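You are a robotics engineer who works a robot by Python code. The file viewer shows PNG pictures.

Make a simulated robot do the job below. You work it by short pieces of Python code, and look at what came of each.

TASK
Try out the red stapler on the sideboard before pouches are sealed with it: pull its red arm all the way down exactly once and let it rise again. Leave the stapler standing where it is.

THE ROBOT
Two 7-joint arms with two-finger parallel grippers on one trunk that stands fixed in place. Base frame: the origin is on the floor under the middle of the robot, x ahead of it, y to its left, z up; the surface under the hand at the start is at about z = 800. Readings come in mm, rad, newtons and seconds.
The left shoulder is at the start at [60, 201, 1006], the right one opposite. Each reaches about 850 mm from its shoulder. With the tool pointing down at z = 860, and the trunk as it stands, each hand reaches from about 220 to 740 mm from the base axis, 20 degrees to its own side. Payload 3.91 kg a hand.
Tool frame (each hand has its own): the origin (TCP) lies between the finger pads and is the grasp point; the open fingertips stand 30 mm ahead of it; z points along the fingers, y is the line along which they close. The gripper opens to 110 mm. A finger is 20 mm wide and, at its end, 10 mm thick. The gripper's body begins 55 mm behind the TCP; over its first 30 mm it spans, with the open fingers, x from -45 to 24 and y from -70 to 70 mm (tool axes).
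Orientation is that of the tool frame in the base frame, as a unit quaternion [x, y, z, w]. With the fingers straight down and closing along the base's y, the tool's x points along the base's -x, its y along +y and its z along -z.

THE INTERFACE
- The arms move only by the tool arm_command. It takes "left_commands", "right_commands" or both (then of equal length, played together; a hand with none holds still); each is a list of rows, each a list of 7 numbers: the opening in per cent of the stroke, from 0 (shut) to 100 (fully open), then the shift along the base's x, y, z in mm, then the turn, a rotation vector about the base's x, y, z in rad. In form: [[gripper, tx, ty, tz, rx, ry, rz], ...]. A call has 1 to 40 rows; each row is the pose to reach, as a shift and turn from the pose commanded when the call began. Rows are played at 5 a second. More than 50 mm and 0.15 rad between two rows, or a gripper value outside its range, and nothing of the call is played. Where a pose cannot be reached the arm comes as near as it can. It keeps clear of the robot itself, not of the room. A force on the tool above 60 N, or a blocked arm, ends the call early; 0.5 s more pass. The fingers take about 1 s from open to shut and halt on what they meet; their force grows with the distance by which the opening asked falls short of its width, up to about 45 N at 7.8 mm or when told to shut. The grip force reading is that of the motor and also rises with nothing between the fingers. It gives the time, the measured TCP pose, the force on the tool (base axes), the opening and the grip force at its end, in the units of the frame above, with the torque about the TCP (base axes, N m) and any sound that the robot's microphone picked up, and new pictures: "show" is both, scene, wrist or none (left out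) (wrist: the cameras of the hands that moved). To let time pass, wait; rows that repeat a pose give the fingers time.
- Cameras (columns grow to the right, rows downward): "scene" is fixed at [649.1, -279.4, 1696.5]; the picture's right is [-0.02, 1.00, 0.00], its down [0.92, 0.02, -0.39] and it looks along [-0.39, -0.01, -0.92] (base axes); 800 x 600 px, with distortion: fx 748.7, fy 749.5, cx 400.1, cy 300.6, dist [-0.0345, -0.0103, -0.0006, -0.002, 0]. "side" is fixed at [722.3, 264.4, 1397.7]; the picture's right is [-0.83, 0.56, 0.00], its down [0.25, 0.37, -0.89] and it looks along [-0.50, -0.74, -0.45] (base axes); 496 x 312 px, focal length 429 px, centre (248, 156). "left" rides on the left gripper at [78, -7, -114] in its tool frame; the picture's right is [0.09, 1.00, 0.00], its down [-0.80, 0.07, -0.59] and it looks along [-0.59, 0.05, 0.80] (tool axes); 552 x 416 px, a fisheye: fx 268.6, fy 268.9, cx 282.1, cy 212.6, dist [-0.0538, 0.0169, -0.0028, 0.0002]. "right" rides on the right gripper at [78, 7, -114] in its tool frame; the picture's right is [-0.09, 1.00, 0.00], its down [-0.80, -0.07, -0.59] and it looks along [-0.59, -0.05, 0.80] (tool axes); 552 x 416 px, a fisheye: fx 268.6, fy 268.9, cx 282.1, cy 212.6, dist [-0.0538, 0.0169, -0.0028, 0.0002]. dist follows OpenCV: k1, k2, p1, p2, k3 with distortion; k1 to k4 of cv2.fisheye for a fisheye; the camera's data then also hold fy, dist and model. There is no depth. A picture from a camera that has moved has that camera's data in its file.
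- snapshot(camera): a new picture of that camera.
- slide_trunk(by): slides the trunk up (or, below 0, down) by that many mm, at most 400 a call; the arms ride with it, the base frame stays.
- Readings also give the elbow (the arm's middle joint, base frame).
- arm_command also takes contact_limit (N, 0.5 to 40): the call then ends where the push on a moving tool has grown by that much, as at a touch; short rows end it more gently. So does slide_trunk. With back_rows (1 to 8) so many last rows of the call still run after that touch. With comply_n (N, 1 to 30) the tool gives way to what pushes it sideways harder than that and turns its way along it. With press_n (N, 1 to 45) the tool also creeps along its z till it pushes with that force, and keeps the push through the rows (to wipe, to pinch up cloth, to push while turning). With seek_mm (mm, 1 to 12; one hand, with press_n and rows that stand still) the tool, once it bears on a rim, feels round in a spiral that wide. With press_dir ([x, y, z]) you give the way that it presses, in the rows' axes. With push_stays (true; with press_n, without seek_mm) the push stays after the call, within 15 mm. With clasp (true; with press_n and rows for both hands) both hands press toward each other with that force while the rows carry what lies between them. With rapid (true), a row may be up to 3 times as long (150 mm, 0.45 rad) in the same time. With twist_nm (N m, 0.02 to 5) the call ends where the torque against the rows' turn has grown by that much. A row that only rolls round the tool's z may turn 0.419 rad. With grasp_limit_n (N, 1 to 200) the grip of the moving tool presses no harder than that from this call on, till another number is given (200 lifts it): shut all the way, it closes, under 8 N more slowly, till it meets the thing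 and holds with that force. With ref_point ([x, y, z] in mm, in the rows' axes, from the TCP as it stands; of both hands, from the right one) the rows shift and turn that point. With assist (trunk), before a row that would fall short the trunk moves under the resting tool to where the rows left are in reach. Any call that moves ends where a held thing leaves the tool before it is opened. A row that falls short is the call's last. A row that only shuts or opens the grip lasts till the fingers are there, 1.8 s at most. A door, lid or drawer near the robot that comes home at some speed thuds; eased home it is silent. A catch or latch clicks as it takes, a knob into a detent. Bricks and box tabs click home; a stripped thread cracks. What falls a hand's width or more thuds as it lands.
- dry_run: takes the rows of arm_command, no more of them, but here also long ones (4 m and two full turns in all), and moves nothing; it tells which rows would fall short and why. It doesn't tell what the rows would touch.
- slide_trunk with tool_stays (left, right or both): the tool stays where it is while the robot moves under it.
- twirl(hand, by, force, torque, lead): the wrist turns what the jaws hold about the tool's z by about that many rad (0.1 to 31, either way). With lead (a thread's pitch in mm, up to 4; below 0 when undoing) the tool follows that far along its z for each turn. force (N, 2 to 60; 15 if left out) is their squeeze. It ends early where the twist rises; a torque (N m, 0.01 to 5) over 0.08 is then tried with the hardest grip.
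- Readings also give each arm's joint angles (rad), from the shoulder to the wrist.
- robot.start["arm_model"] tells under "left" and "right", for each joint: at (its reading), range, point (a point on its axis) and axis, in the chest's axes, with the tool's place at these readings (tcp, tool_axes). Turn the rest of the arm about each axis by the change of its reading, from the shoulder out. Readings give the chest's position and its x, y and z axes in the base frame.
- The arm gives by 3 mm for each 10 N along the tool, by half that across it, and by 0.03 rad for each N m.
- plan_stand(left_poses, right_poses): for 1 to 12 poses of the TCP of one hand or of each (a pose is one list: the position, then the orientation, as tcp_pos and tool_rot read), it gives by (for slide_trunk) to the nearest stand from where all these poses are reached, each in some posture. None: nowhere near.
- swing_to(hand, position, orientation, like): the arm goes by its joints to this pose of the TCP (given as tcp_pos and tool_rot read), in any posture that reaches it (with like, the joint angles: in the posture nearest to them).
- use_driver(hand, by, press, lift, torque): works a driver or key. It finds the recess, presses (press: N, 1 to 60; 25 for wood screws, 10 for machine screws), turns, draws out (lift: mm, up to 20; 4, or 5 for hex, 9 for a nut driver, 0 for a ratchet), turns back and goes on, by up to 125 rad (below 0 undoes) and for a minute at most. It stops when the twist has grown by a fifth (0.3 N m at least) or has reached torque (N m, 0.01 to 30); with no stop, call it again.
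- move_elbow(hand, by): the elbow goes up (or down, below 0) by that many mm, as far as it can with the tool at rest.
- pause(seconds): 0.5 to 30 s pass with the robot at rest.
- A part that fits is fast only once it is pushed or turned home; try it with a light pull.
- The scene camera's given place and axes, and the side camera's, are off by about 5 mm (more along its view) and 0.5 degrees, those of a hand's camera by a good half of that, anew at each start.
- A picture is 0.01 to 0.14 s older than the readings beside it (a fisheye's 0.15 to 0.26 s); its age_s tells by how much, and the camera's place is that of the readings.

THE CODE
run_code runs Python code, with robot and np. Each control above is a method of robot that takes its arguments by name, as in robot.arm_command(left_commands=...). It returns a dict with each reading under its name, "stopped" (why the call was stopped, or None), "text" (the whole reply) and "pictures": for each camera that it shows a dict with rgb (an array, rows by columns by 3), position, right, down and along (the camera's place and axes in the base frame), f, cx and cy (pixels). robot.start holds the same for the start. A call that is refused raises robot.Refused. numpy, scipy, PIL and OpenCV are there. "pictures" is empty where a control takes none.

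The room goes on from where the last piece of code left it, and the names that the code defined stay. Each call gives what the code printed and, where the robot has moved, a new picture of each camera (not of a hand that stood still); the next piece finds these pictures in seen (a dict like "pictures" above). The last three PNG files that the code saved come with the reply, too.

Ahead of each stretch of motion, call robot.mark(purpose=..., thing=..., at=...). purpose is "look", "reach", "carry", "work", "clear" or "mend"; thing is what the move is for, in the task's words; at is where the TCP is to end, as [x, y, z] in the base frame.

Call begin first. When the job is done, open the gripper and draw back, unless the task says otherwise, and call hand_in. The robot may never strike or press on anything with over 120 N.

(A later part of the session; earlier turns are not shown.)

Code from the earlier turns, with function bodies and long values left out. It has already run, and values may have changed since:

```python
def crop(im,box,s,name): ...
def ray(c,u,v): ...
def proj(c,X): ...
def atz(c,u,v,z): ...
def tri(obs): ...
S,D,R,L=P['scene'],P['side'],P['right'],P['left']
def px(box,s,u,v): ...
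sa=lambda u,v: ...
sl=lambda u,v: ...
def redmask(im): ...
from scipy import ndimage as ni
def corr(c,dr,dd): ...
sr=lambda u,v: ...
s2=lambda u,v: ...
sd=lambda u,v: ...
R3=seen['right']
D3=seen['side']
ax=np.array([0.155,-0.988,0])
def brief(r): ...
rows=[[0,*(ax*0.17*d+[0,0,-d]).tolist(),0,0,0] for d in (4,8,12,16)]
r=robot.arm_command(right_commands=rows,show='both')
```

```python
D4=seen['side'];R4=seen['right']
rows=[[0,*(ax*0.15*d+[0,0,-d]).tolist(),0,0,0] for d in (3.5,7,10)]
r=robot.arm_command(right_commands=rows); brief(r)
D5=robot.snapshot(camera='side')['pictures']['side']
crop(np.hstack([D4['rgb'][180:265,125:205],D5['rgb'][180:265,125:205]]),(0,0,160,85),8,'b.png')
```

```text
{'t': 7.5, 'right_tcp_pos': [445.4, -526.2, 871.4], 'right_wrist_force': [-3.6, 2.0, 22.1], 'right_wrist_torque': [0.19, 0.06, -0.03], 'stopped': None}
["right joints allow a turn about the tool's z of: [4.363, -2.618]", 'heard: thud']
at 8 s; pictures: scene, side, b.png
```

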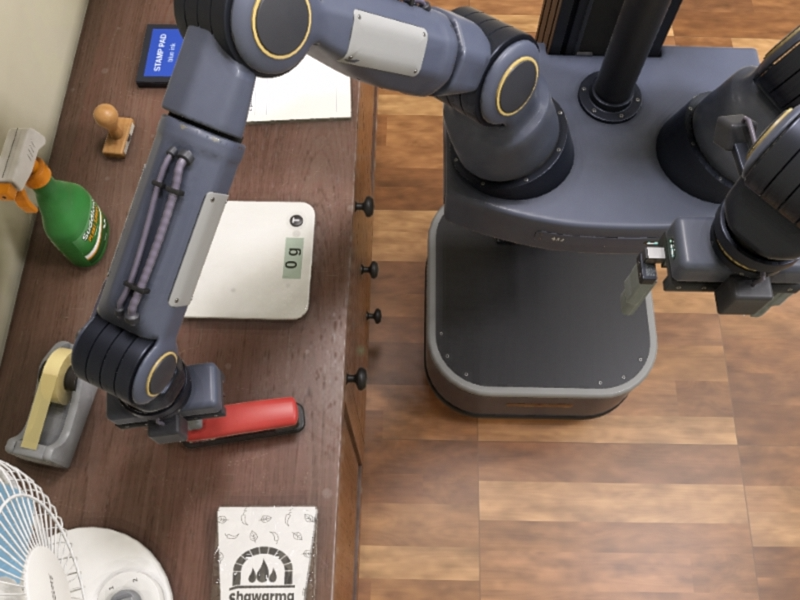

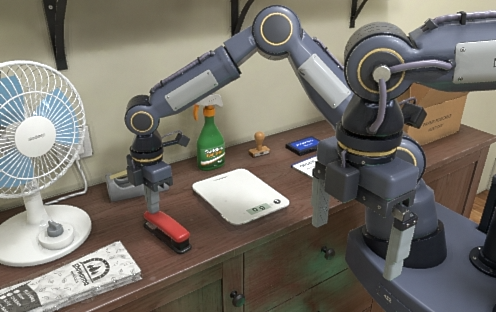

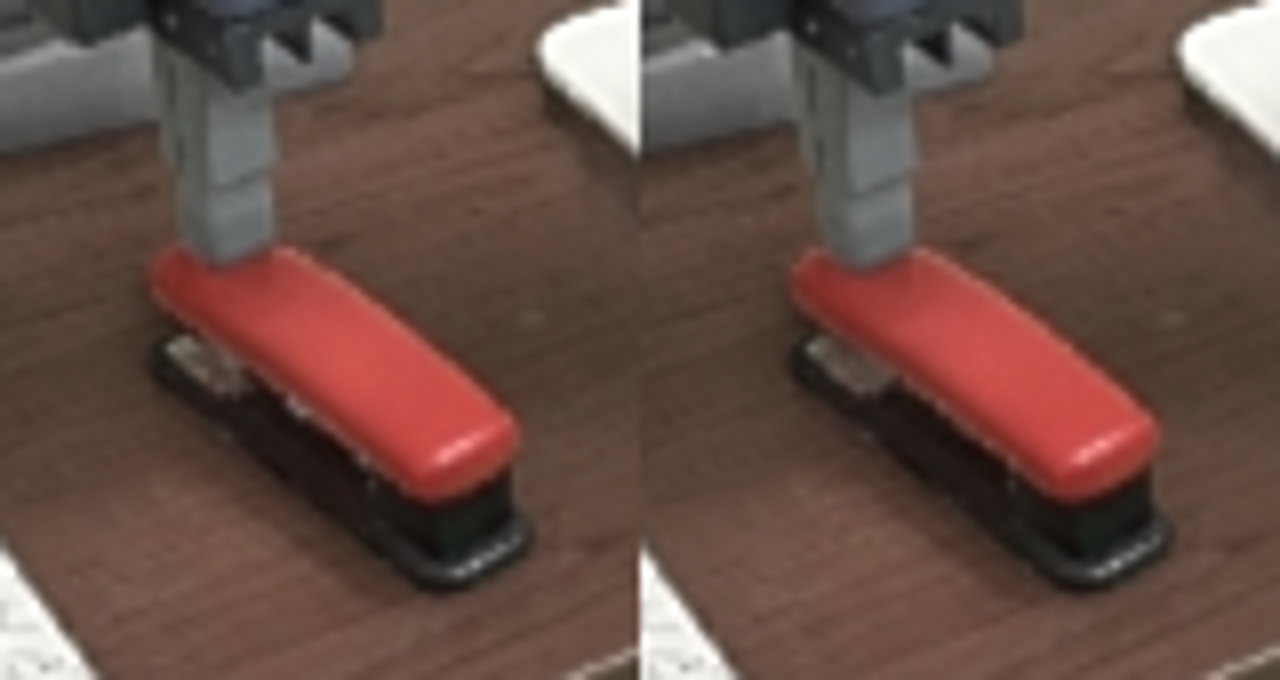

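```python
rows=[[0,0,0,-d,0,0,0] for d in (2.7,5.4,8)]
r=robot.arm_command(right_commands=rows,show='wrist'); brief(r)
D6=robot.snapshot(camera='side')['pictures']['side']
R6=robot.snapshot(camera='right')['pictures']['right']
crop(np.hstack([D5['rgb'][180:265,125:205],D6['rgb'][180:265,125:205]]),(0,0,160,85),8,'b.png')
crop(R6['rgb'],(230,105,470,225),4,'a.png')
```

```text
{'t': 8.3, 'right_tcp_pos': [445.4, -526.2, 871.2], 'right_wrist_force': [-4.6, 1.3, 37.9], 'right_wrist_torque': [0.23, 0.12, 0.05], 'stopped': None}
["right joints allow a turn about the tool's z of: [4.363, -2.618]"]
at 8 s; pictures: scene, side, b.png, a.png
```

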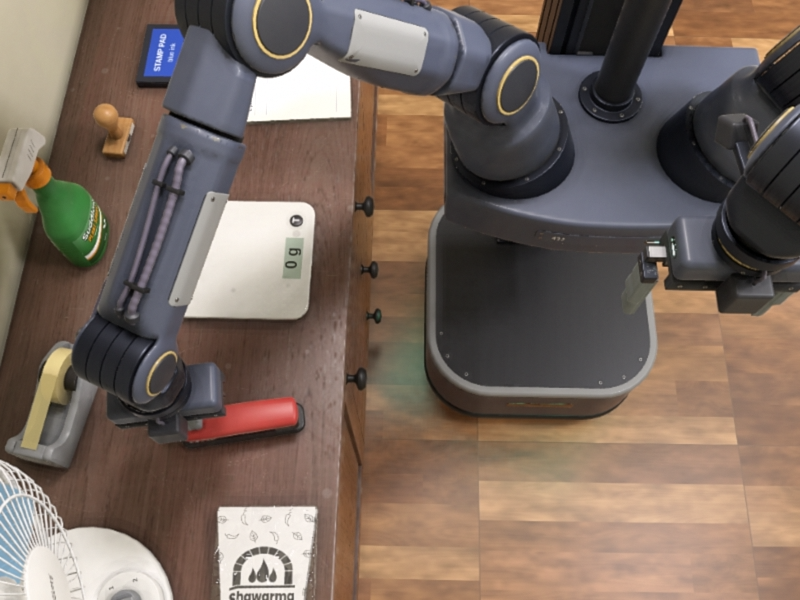

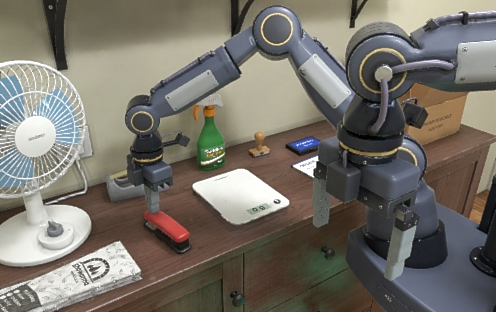

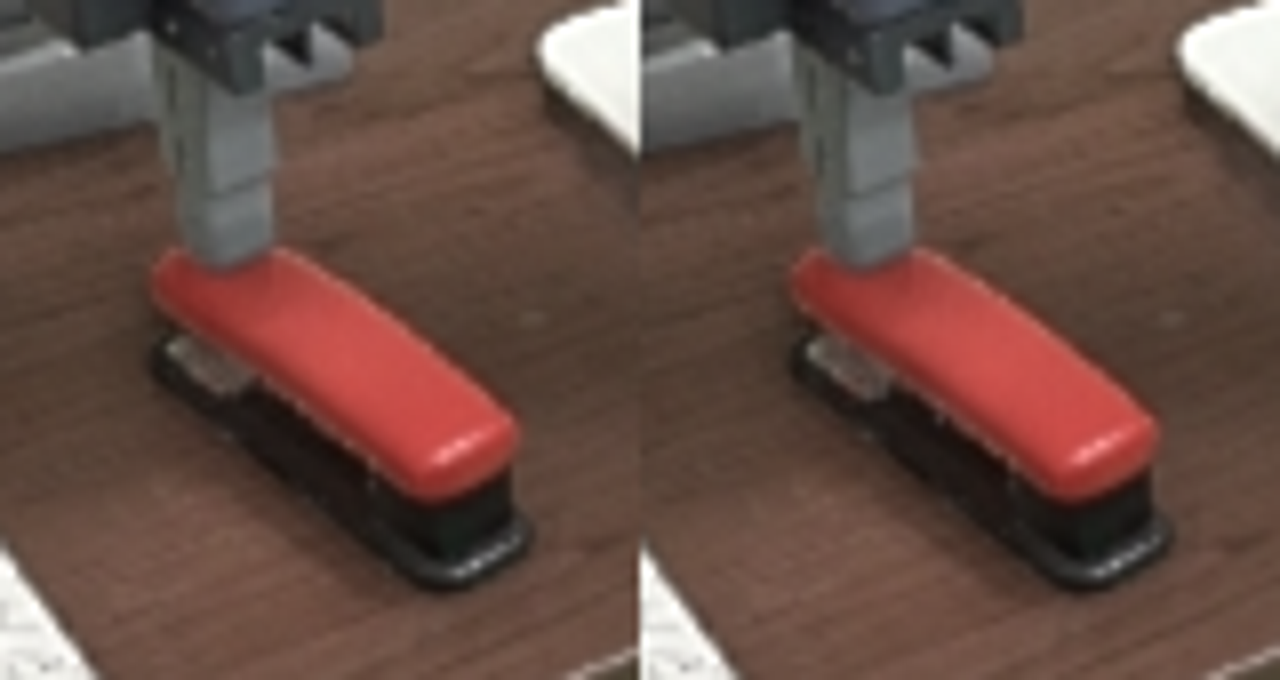

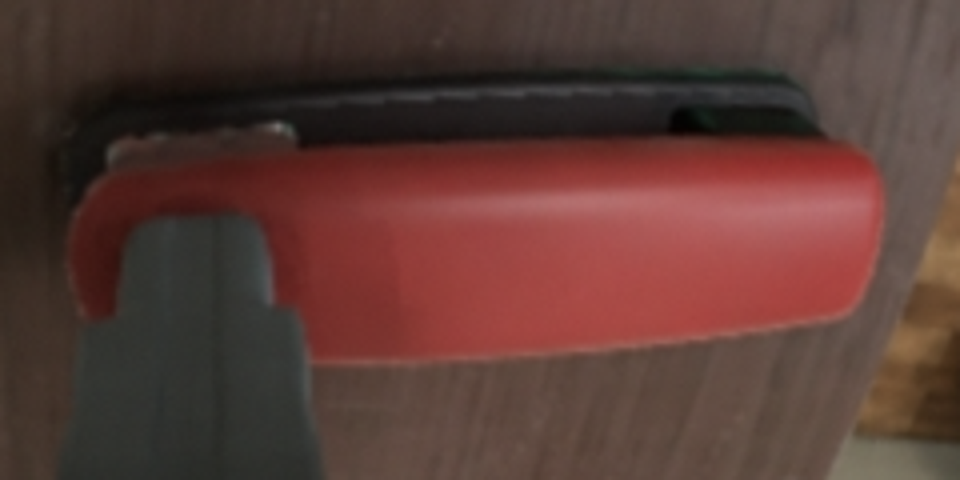

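```python
robot.mark(purpose="clear",thing="red stapler's arm",at=[430,-510,1000])
rows=[]
for d,b in ((8,0),(16,1),(22,2),(28,3),(34,4),(41,4.2)):
    rows.append([0,*(-ax*b+[0,0,d]).tolist(),0,0,0])
for g,dx,dy,dz in ((0,-1,4.5,55),(25,-3,6,78),(50,-7,9,104),(75,-12,13,127),(100,-15,16,141),(100,-16,17,146)):
    rows.append([g,dx,dy,dz,0,0,0])
r=robot.arm_command(right_commands=rows); brief(r); print(r['right_gripper_width'])
D7=robot.snapshot(camera='side')['pictures']['side'];S7=robot.snapshot(camera='scene')['pictures']['scene']
crop(np.hstack([D['rgb'][180:265,125:205],D7['rgb'][180:265,125:205]]),(0,0,160,85),8,'b.png')
crop(np.vstack([S['rgb'][385:460,160:320],S7['rgb'][385:460,160:320]]),(0,0,160,150),5,'a.png')
for c0,c1,seed in ((S,S7,(240,416)),(D,D7,(167,222))):
    for c in (c0,c1):
        m=ni.binary_fill_holes(ni.binary_opening(redmask(c['rgb'])))
        lab,_=ni.label(m); m=lab==lab[seed[1],seed[0]]
        v,u=np.nonzero(m); print(len(u),u.mean().round(1),v.mean().round(1),v.min(),u.min(),u.max())
```

```text
{'t': 11.2, 'right_tcp_pos': [430.2, -510.4, 999.8], 'right_wrist_force': [0.2, 0.2, -0.8], 'right_wrist_torque': [0.0, -0.02, -0.03], 'stopped': None}
["right joints allow a turn about the tool's z of: [3.84, -2.618]"]
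110.1
3823 236.6 416.8 397 175 299
3831 236.6 416.8 397 175 299
813 167.8 222.2 202 144 190
821 167.6 222.2 203 144 189
at 11 s; pictures: scene, right, side, b.png, a.png
```

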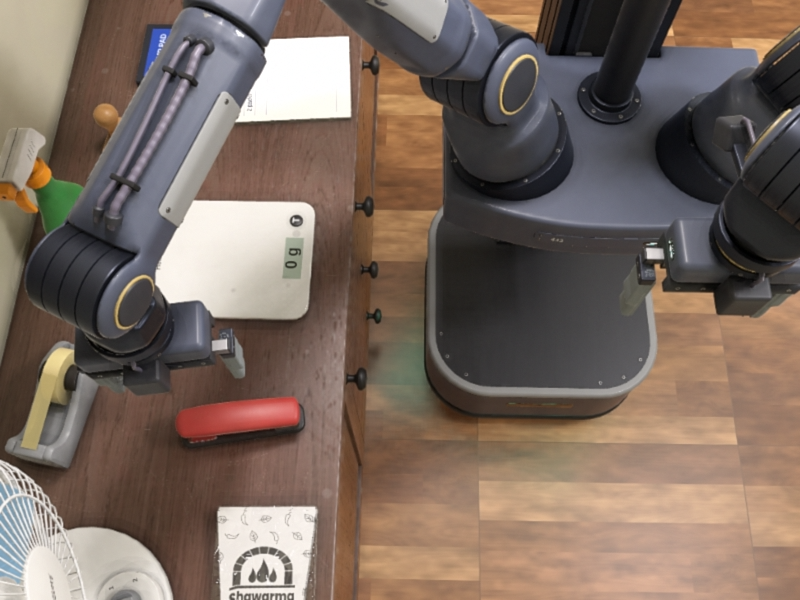

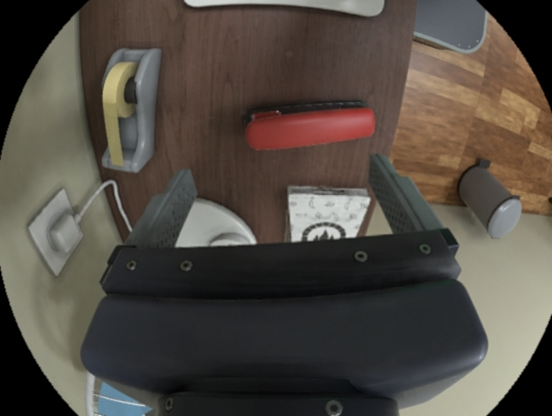

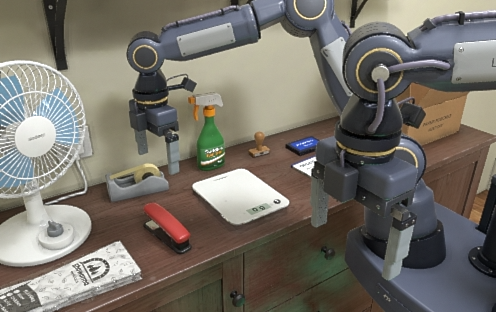

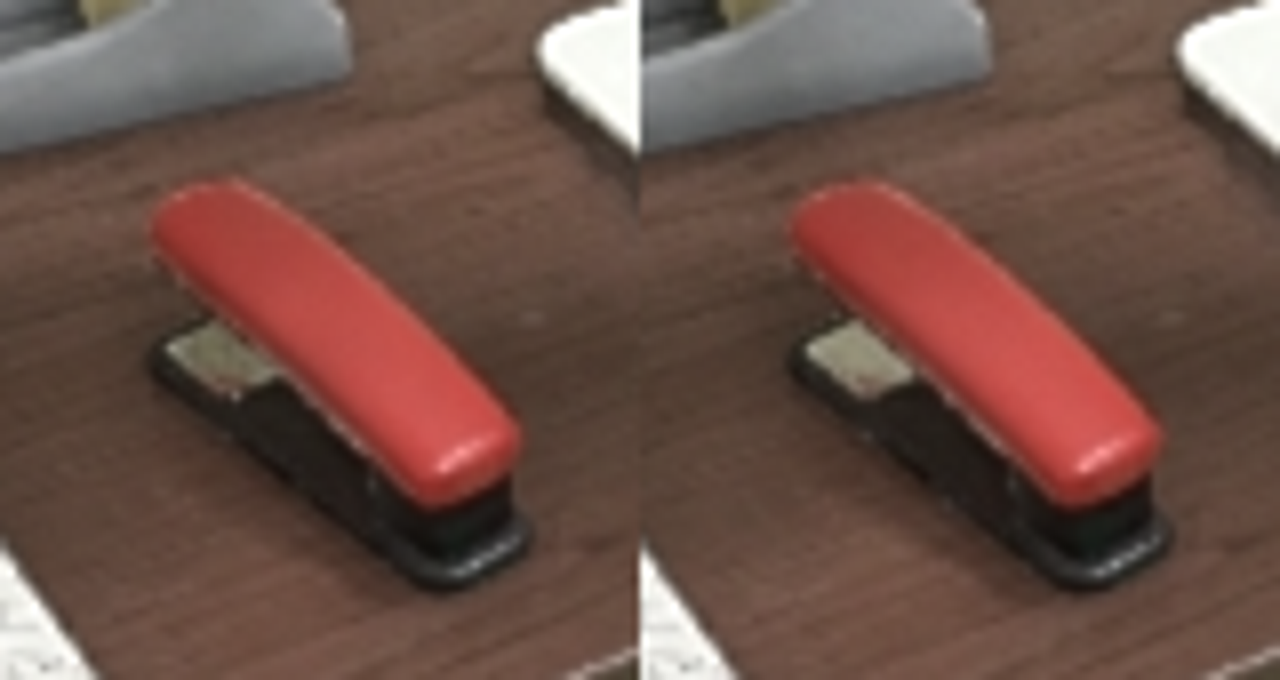

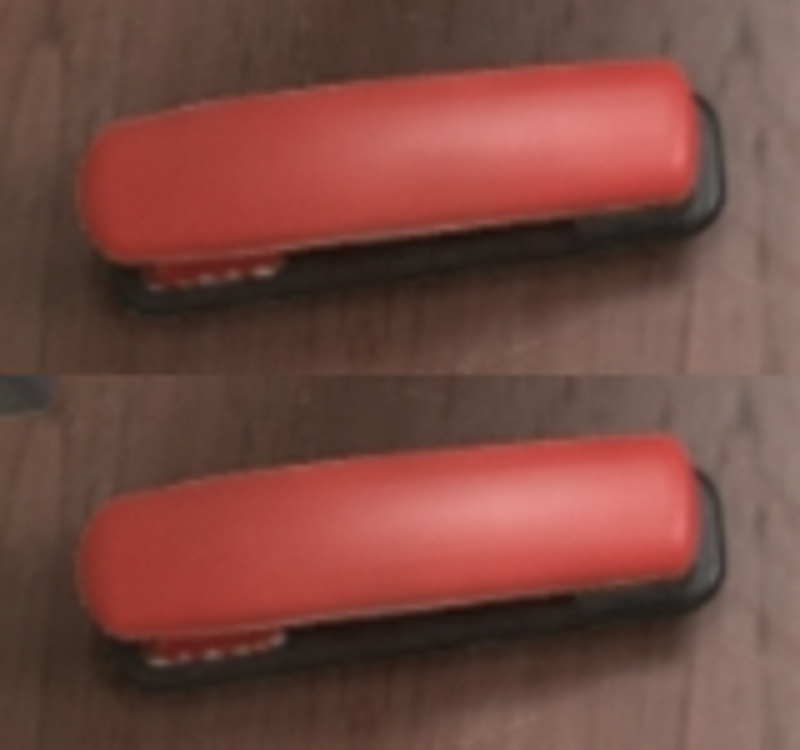

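Request:
hand_in()

```text
Handed in.
```

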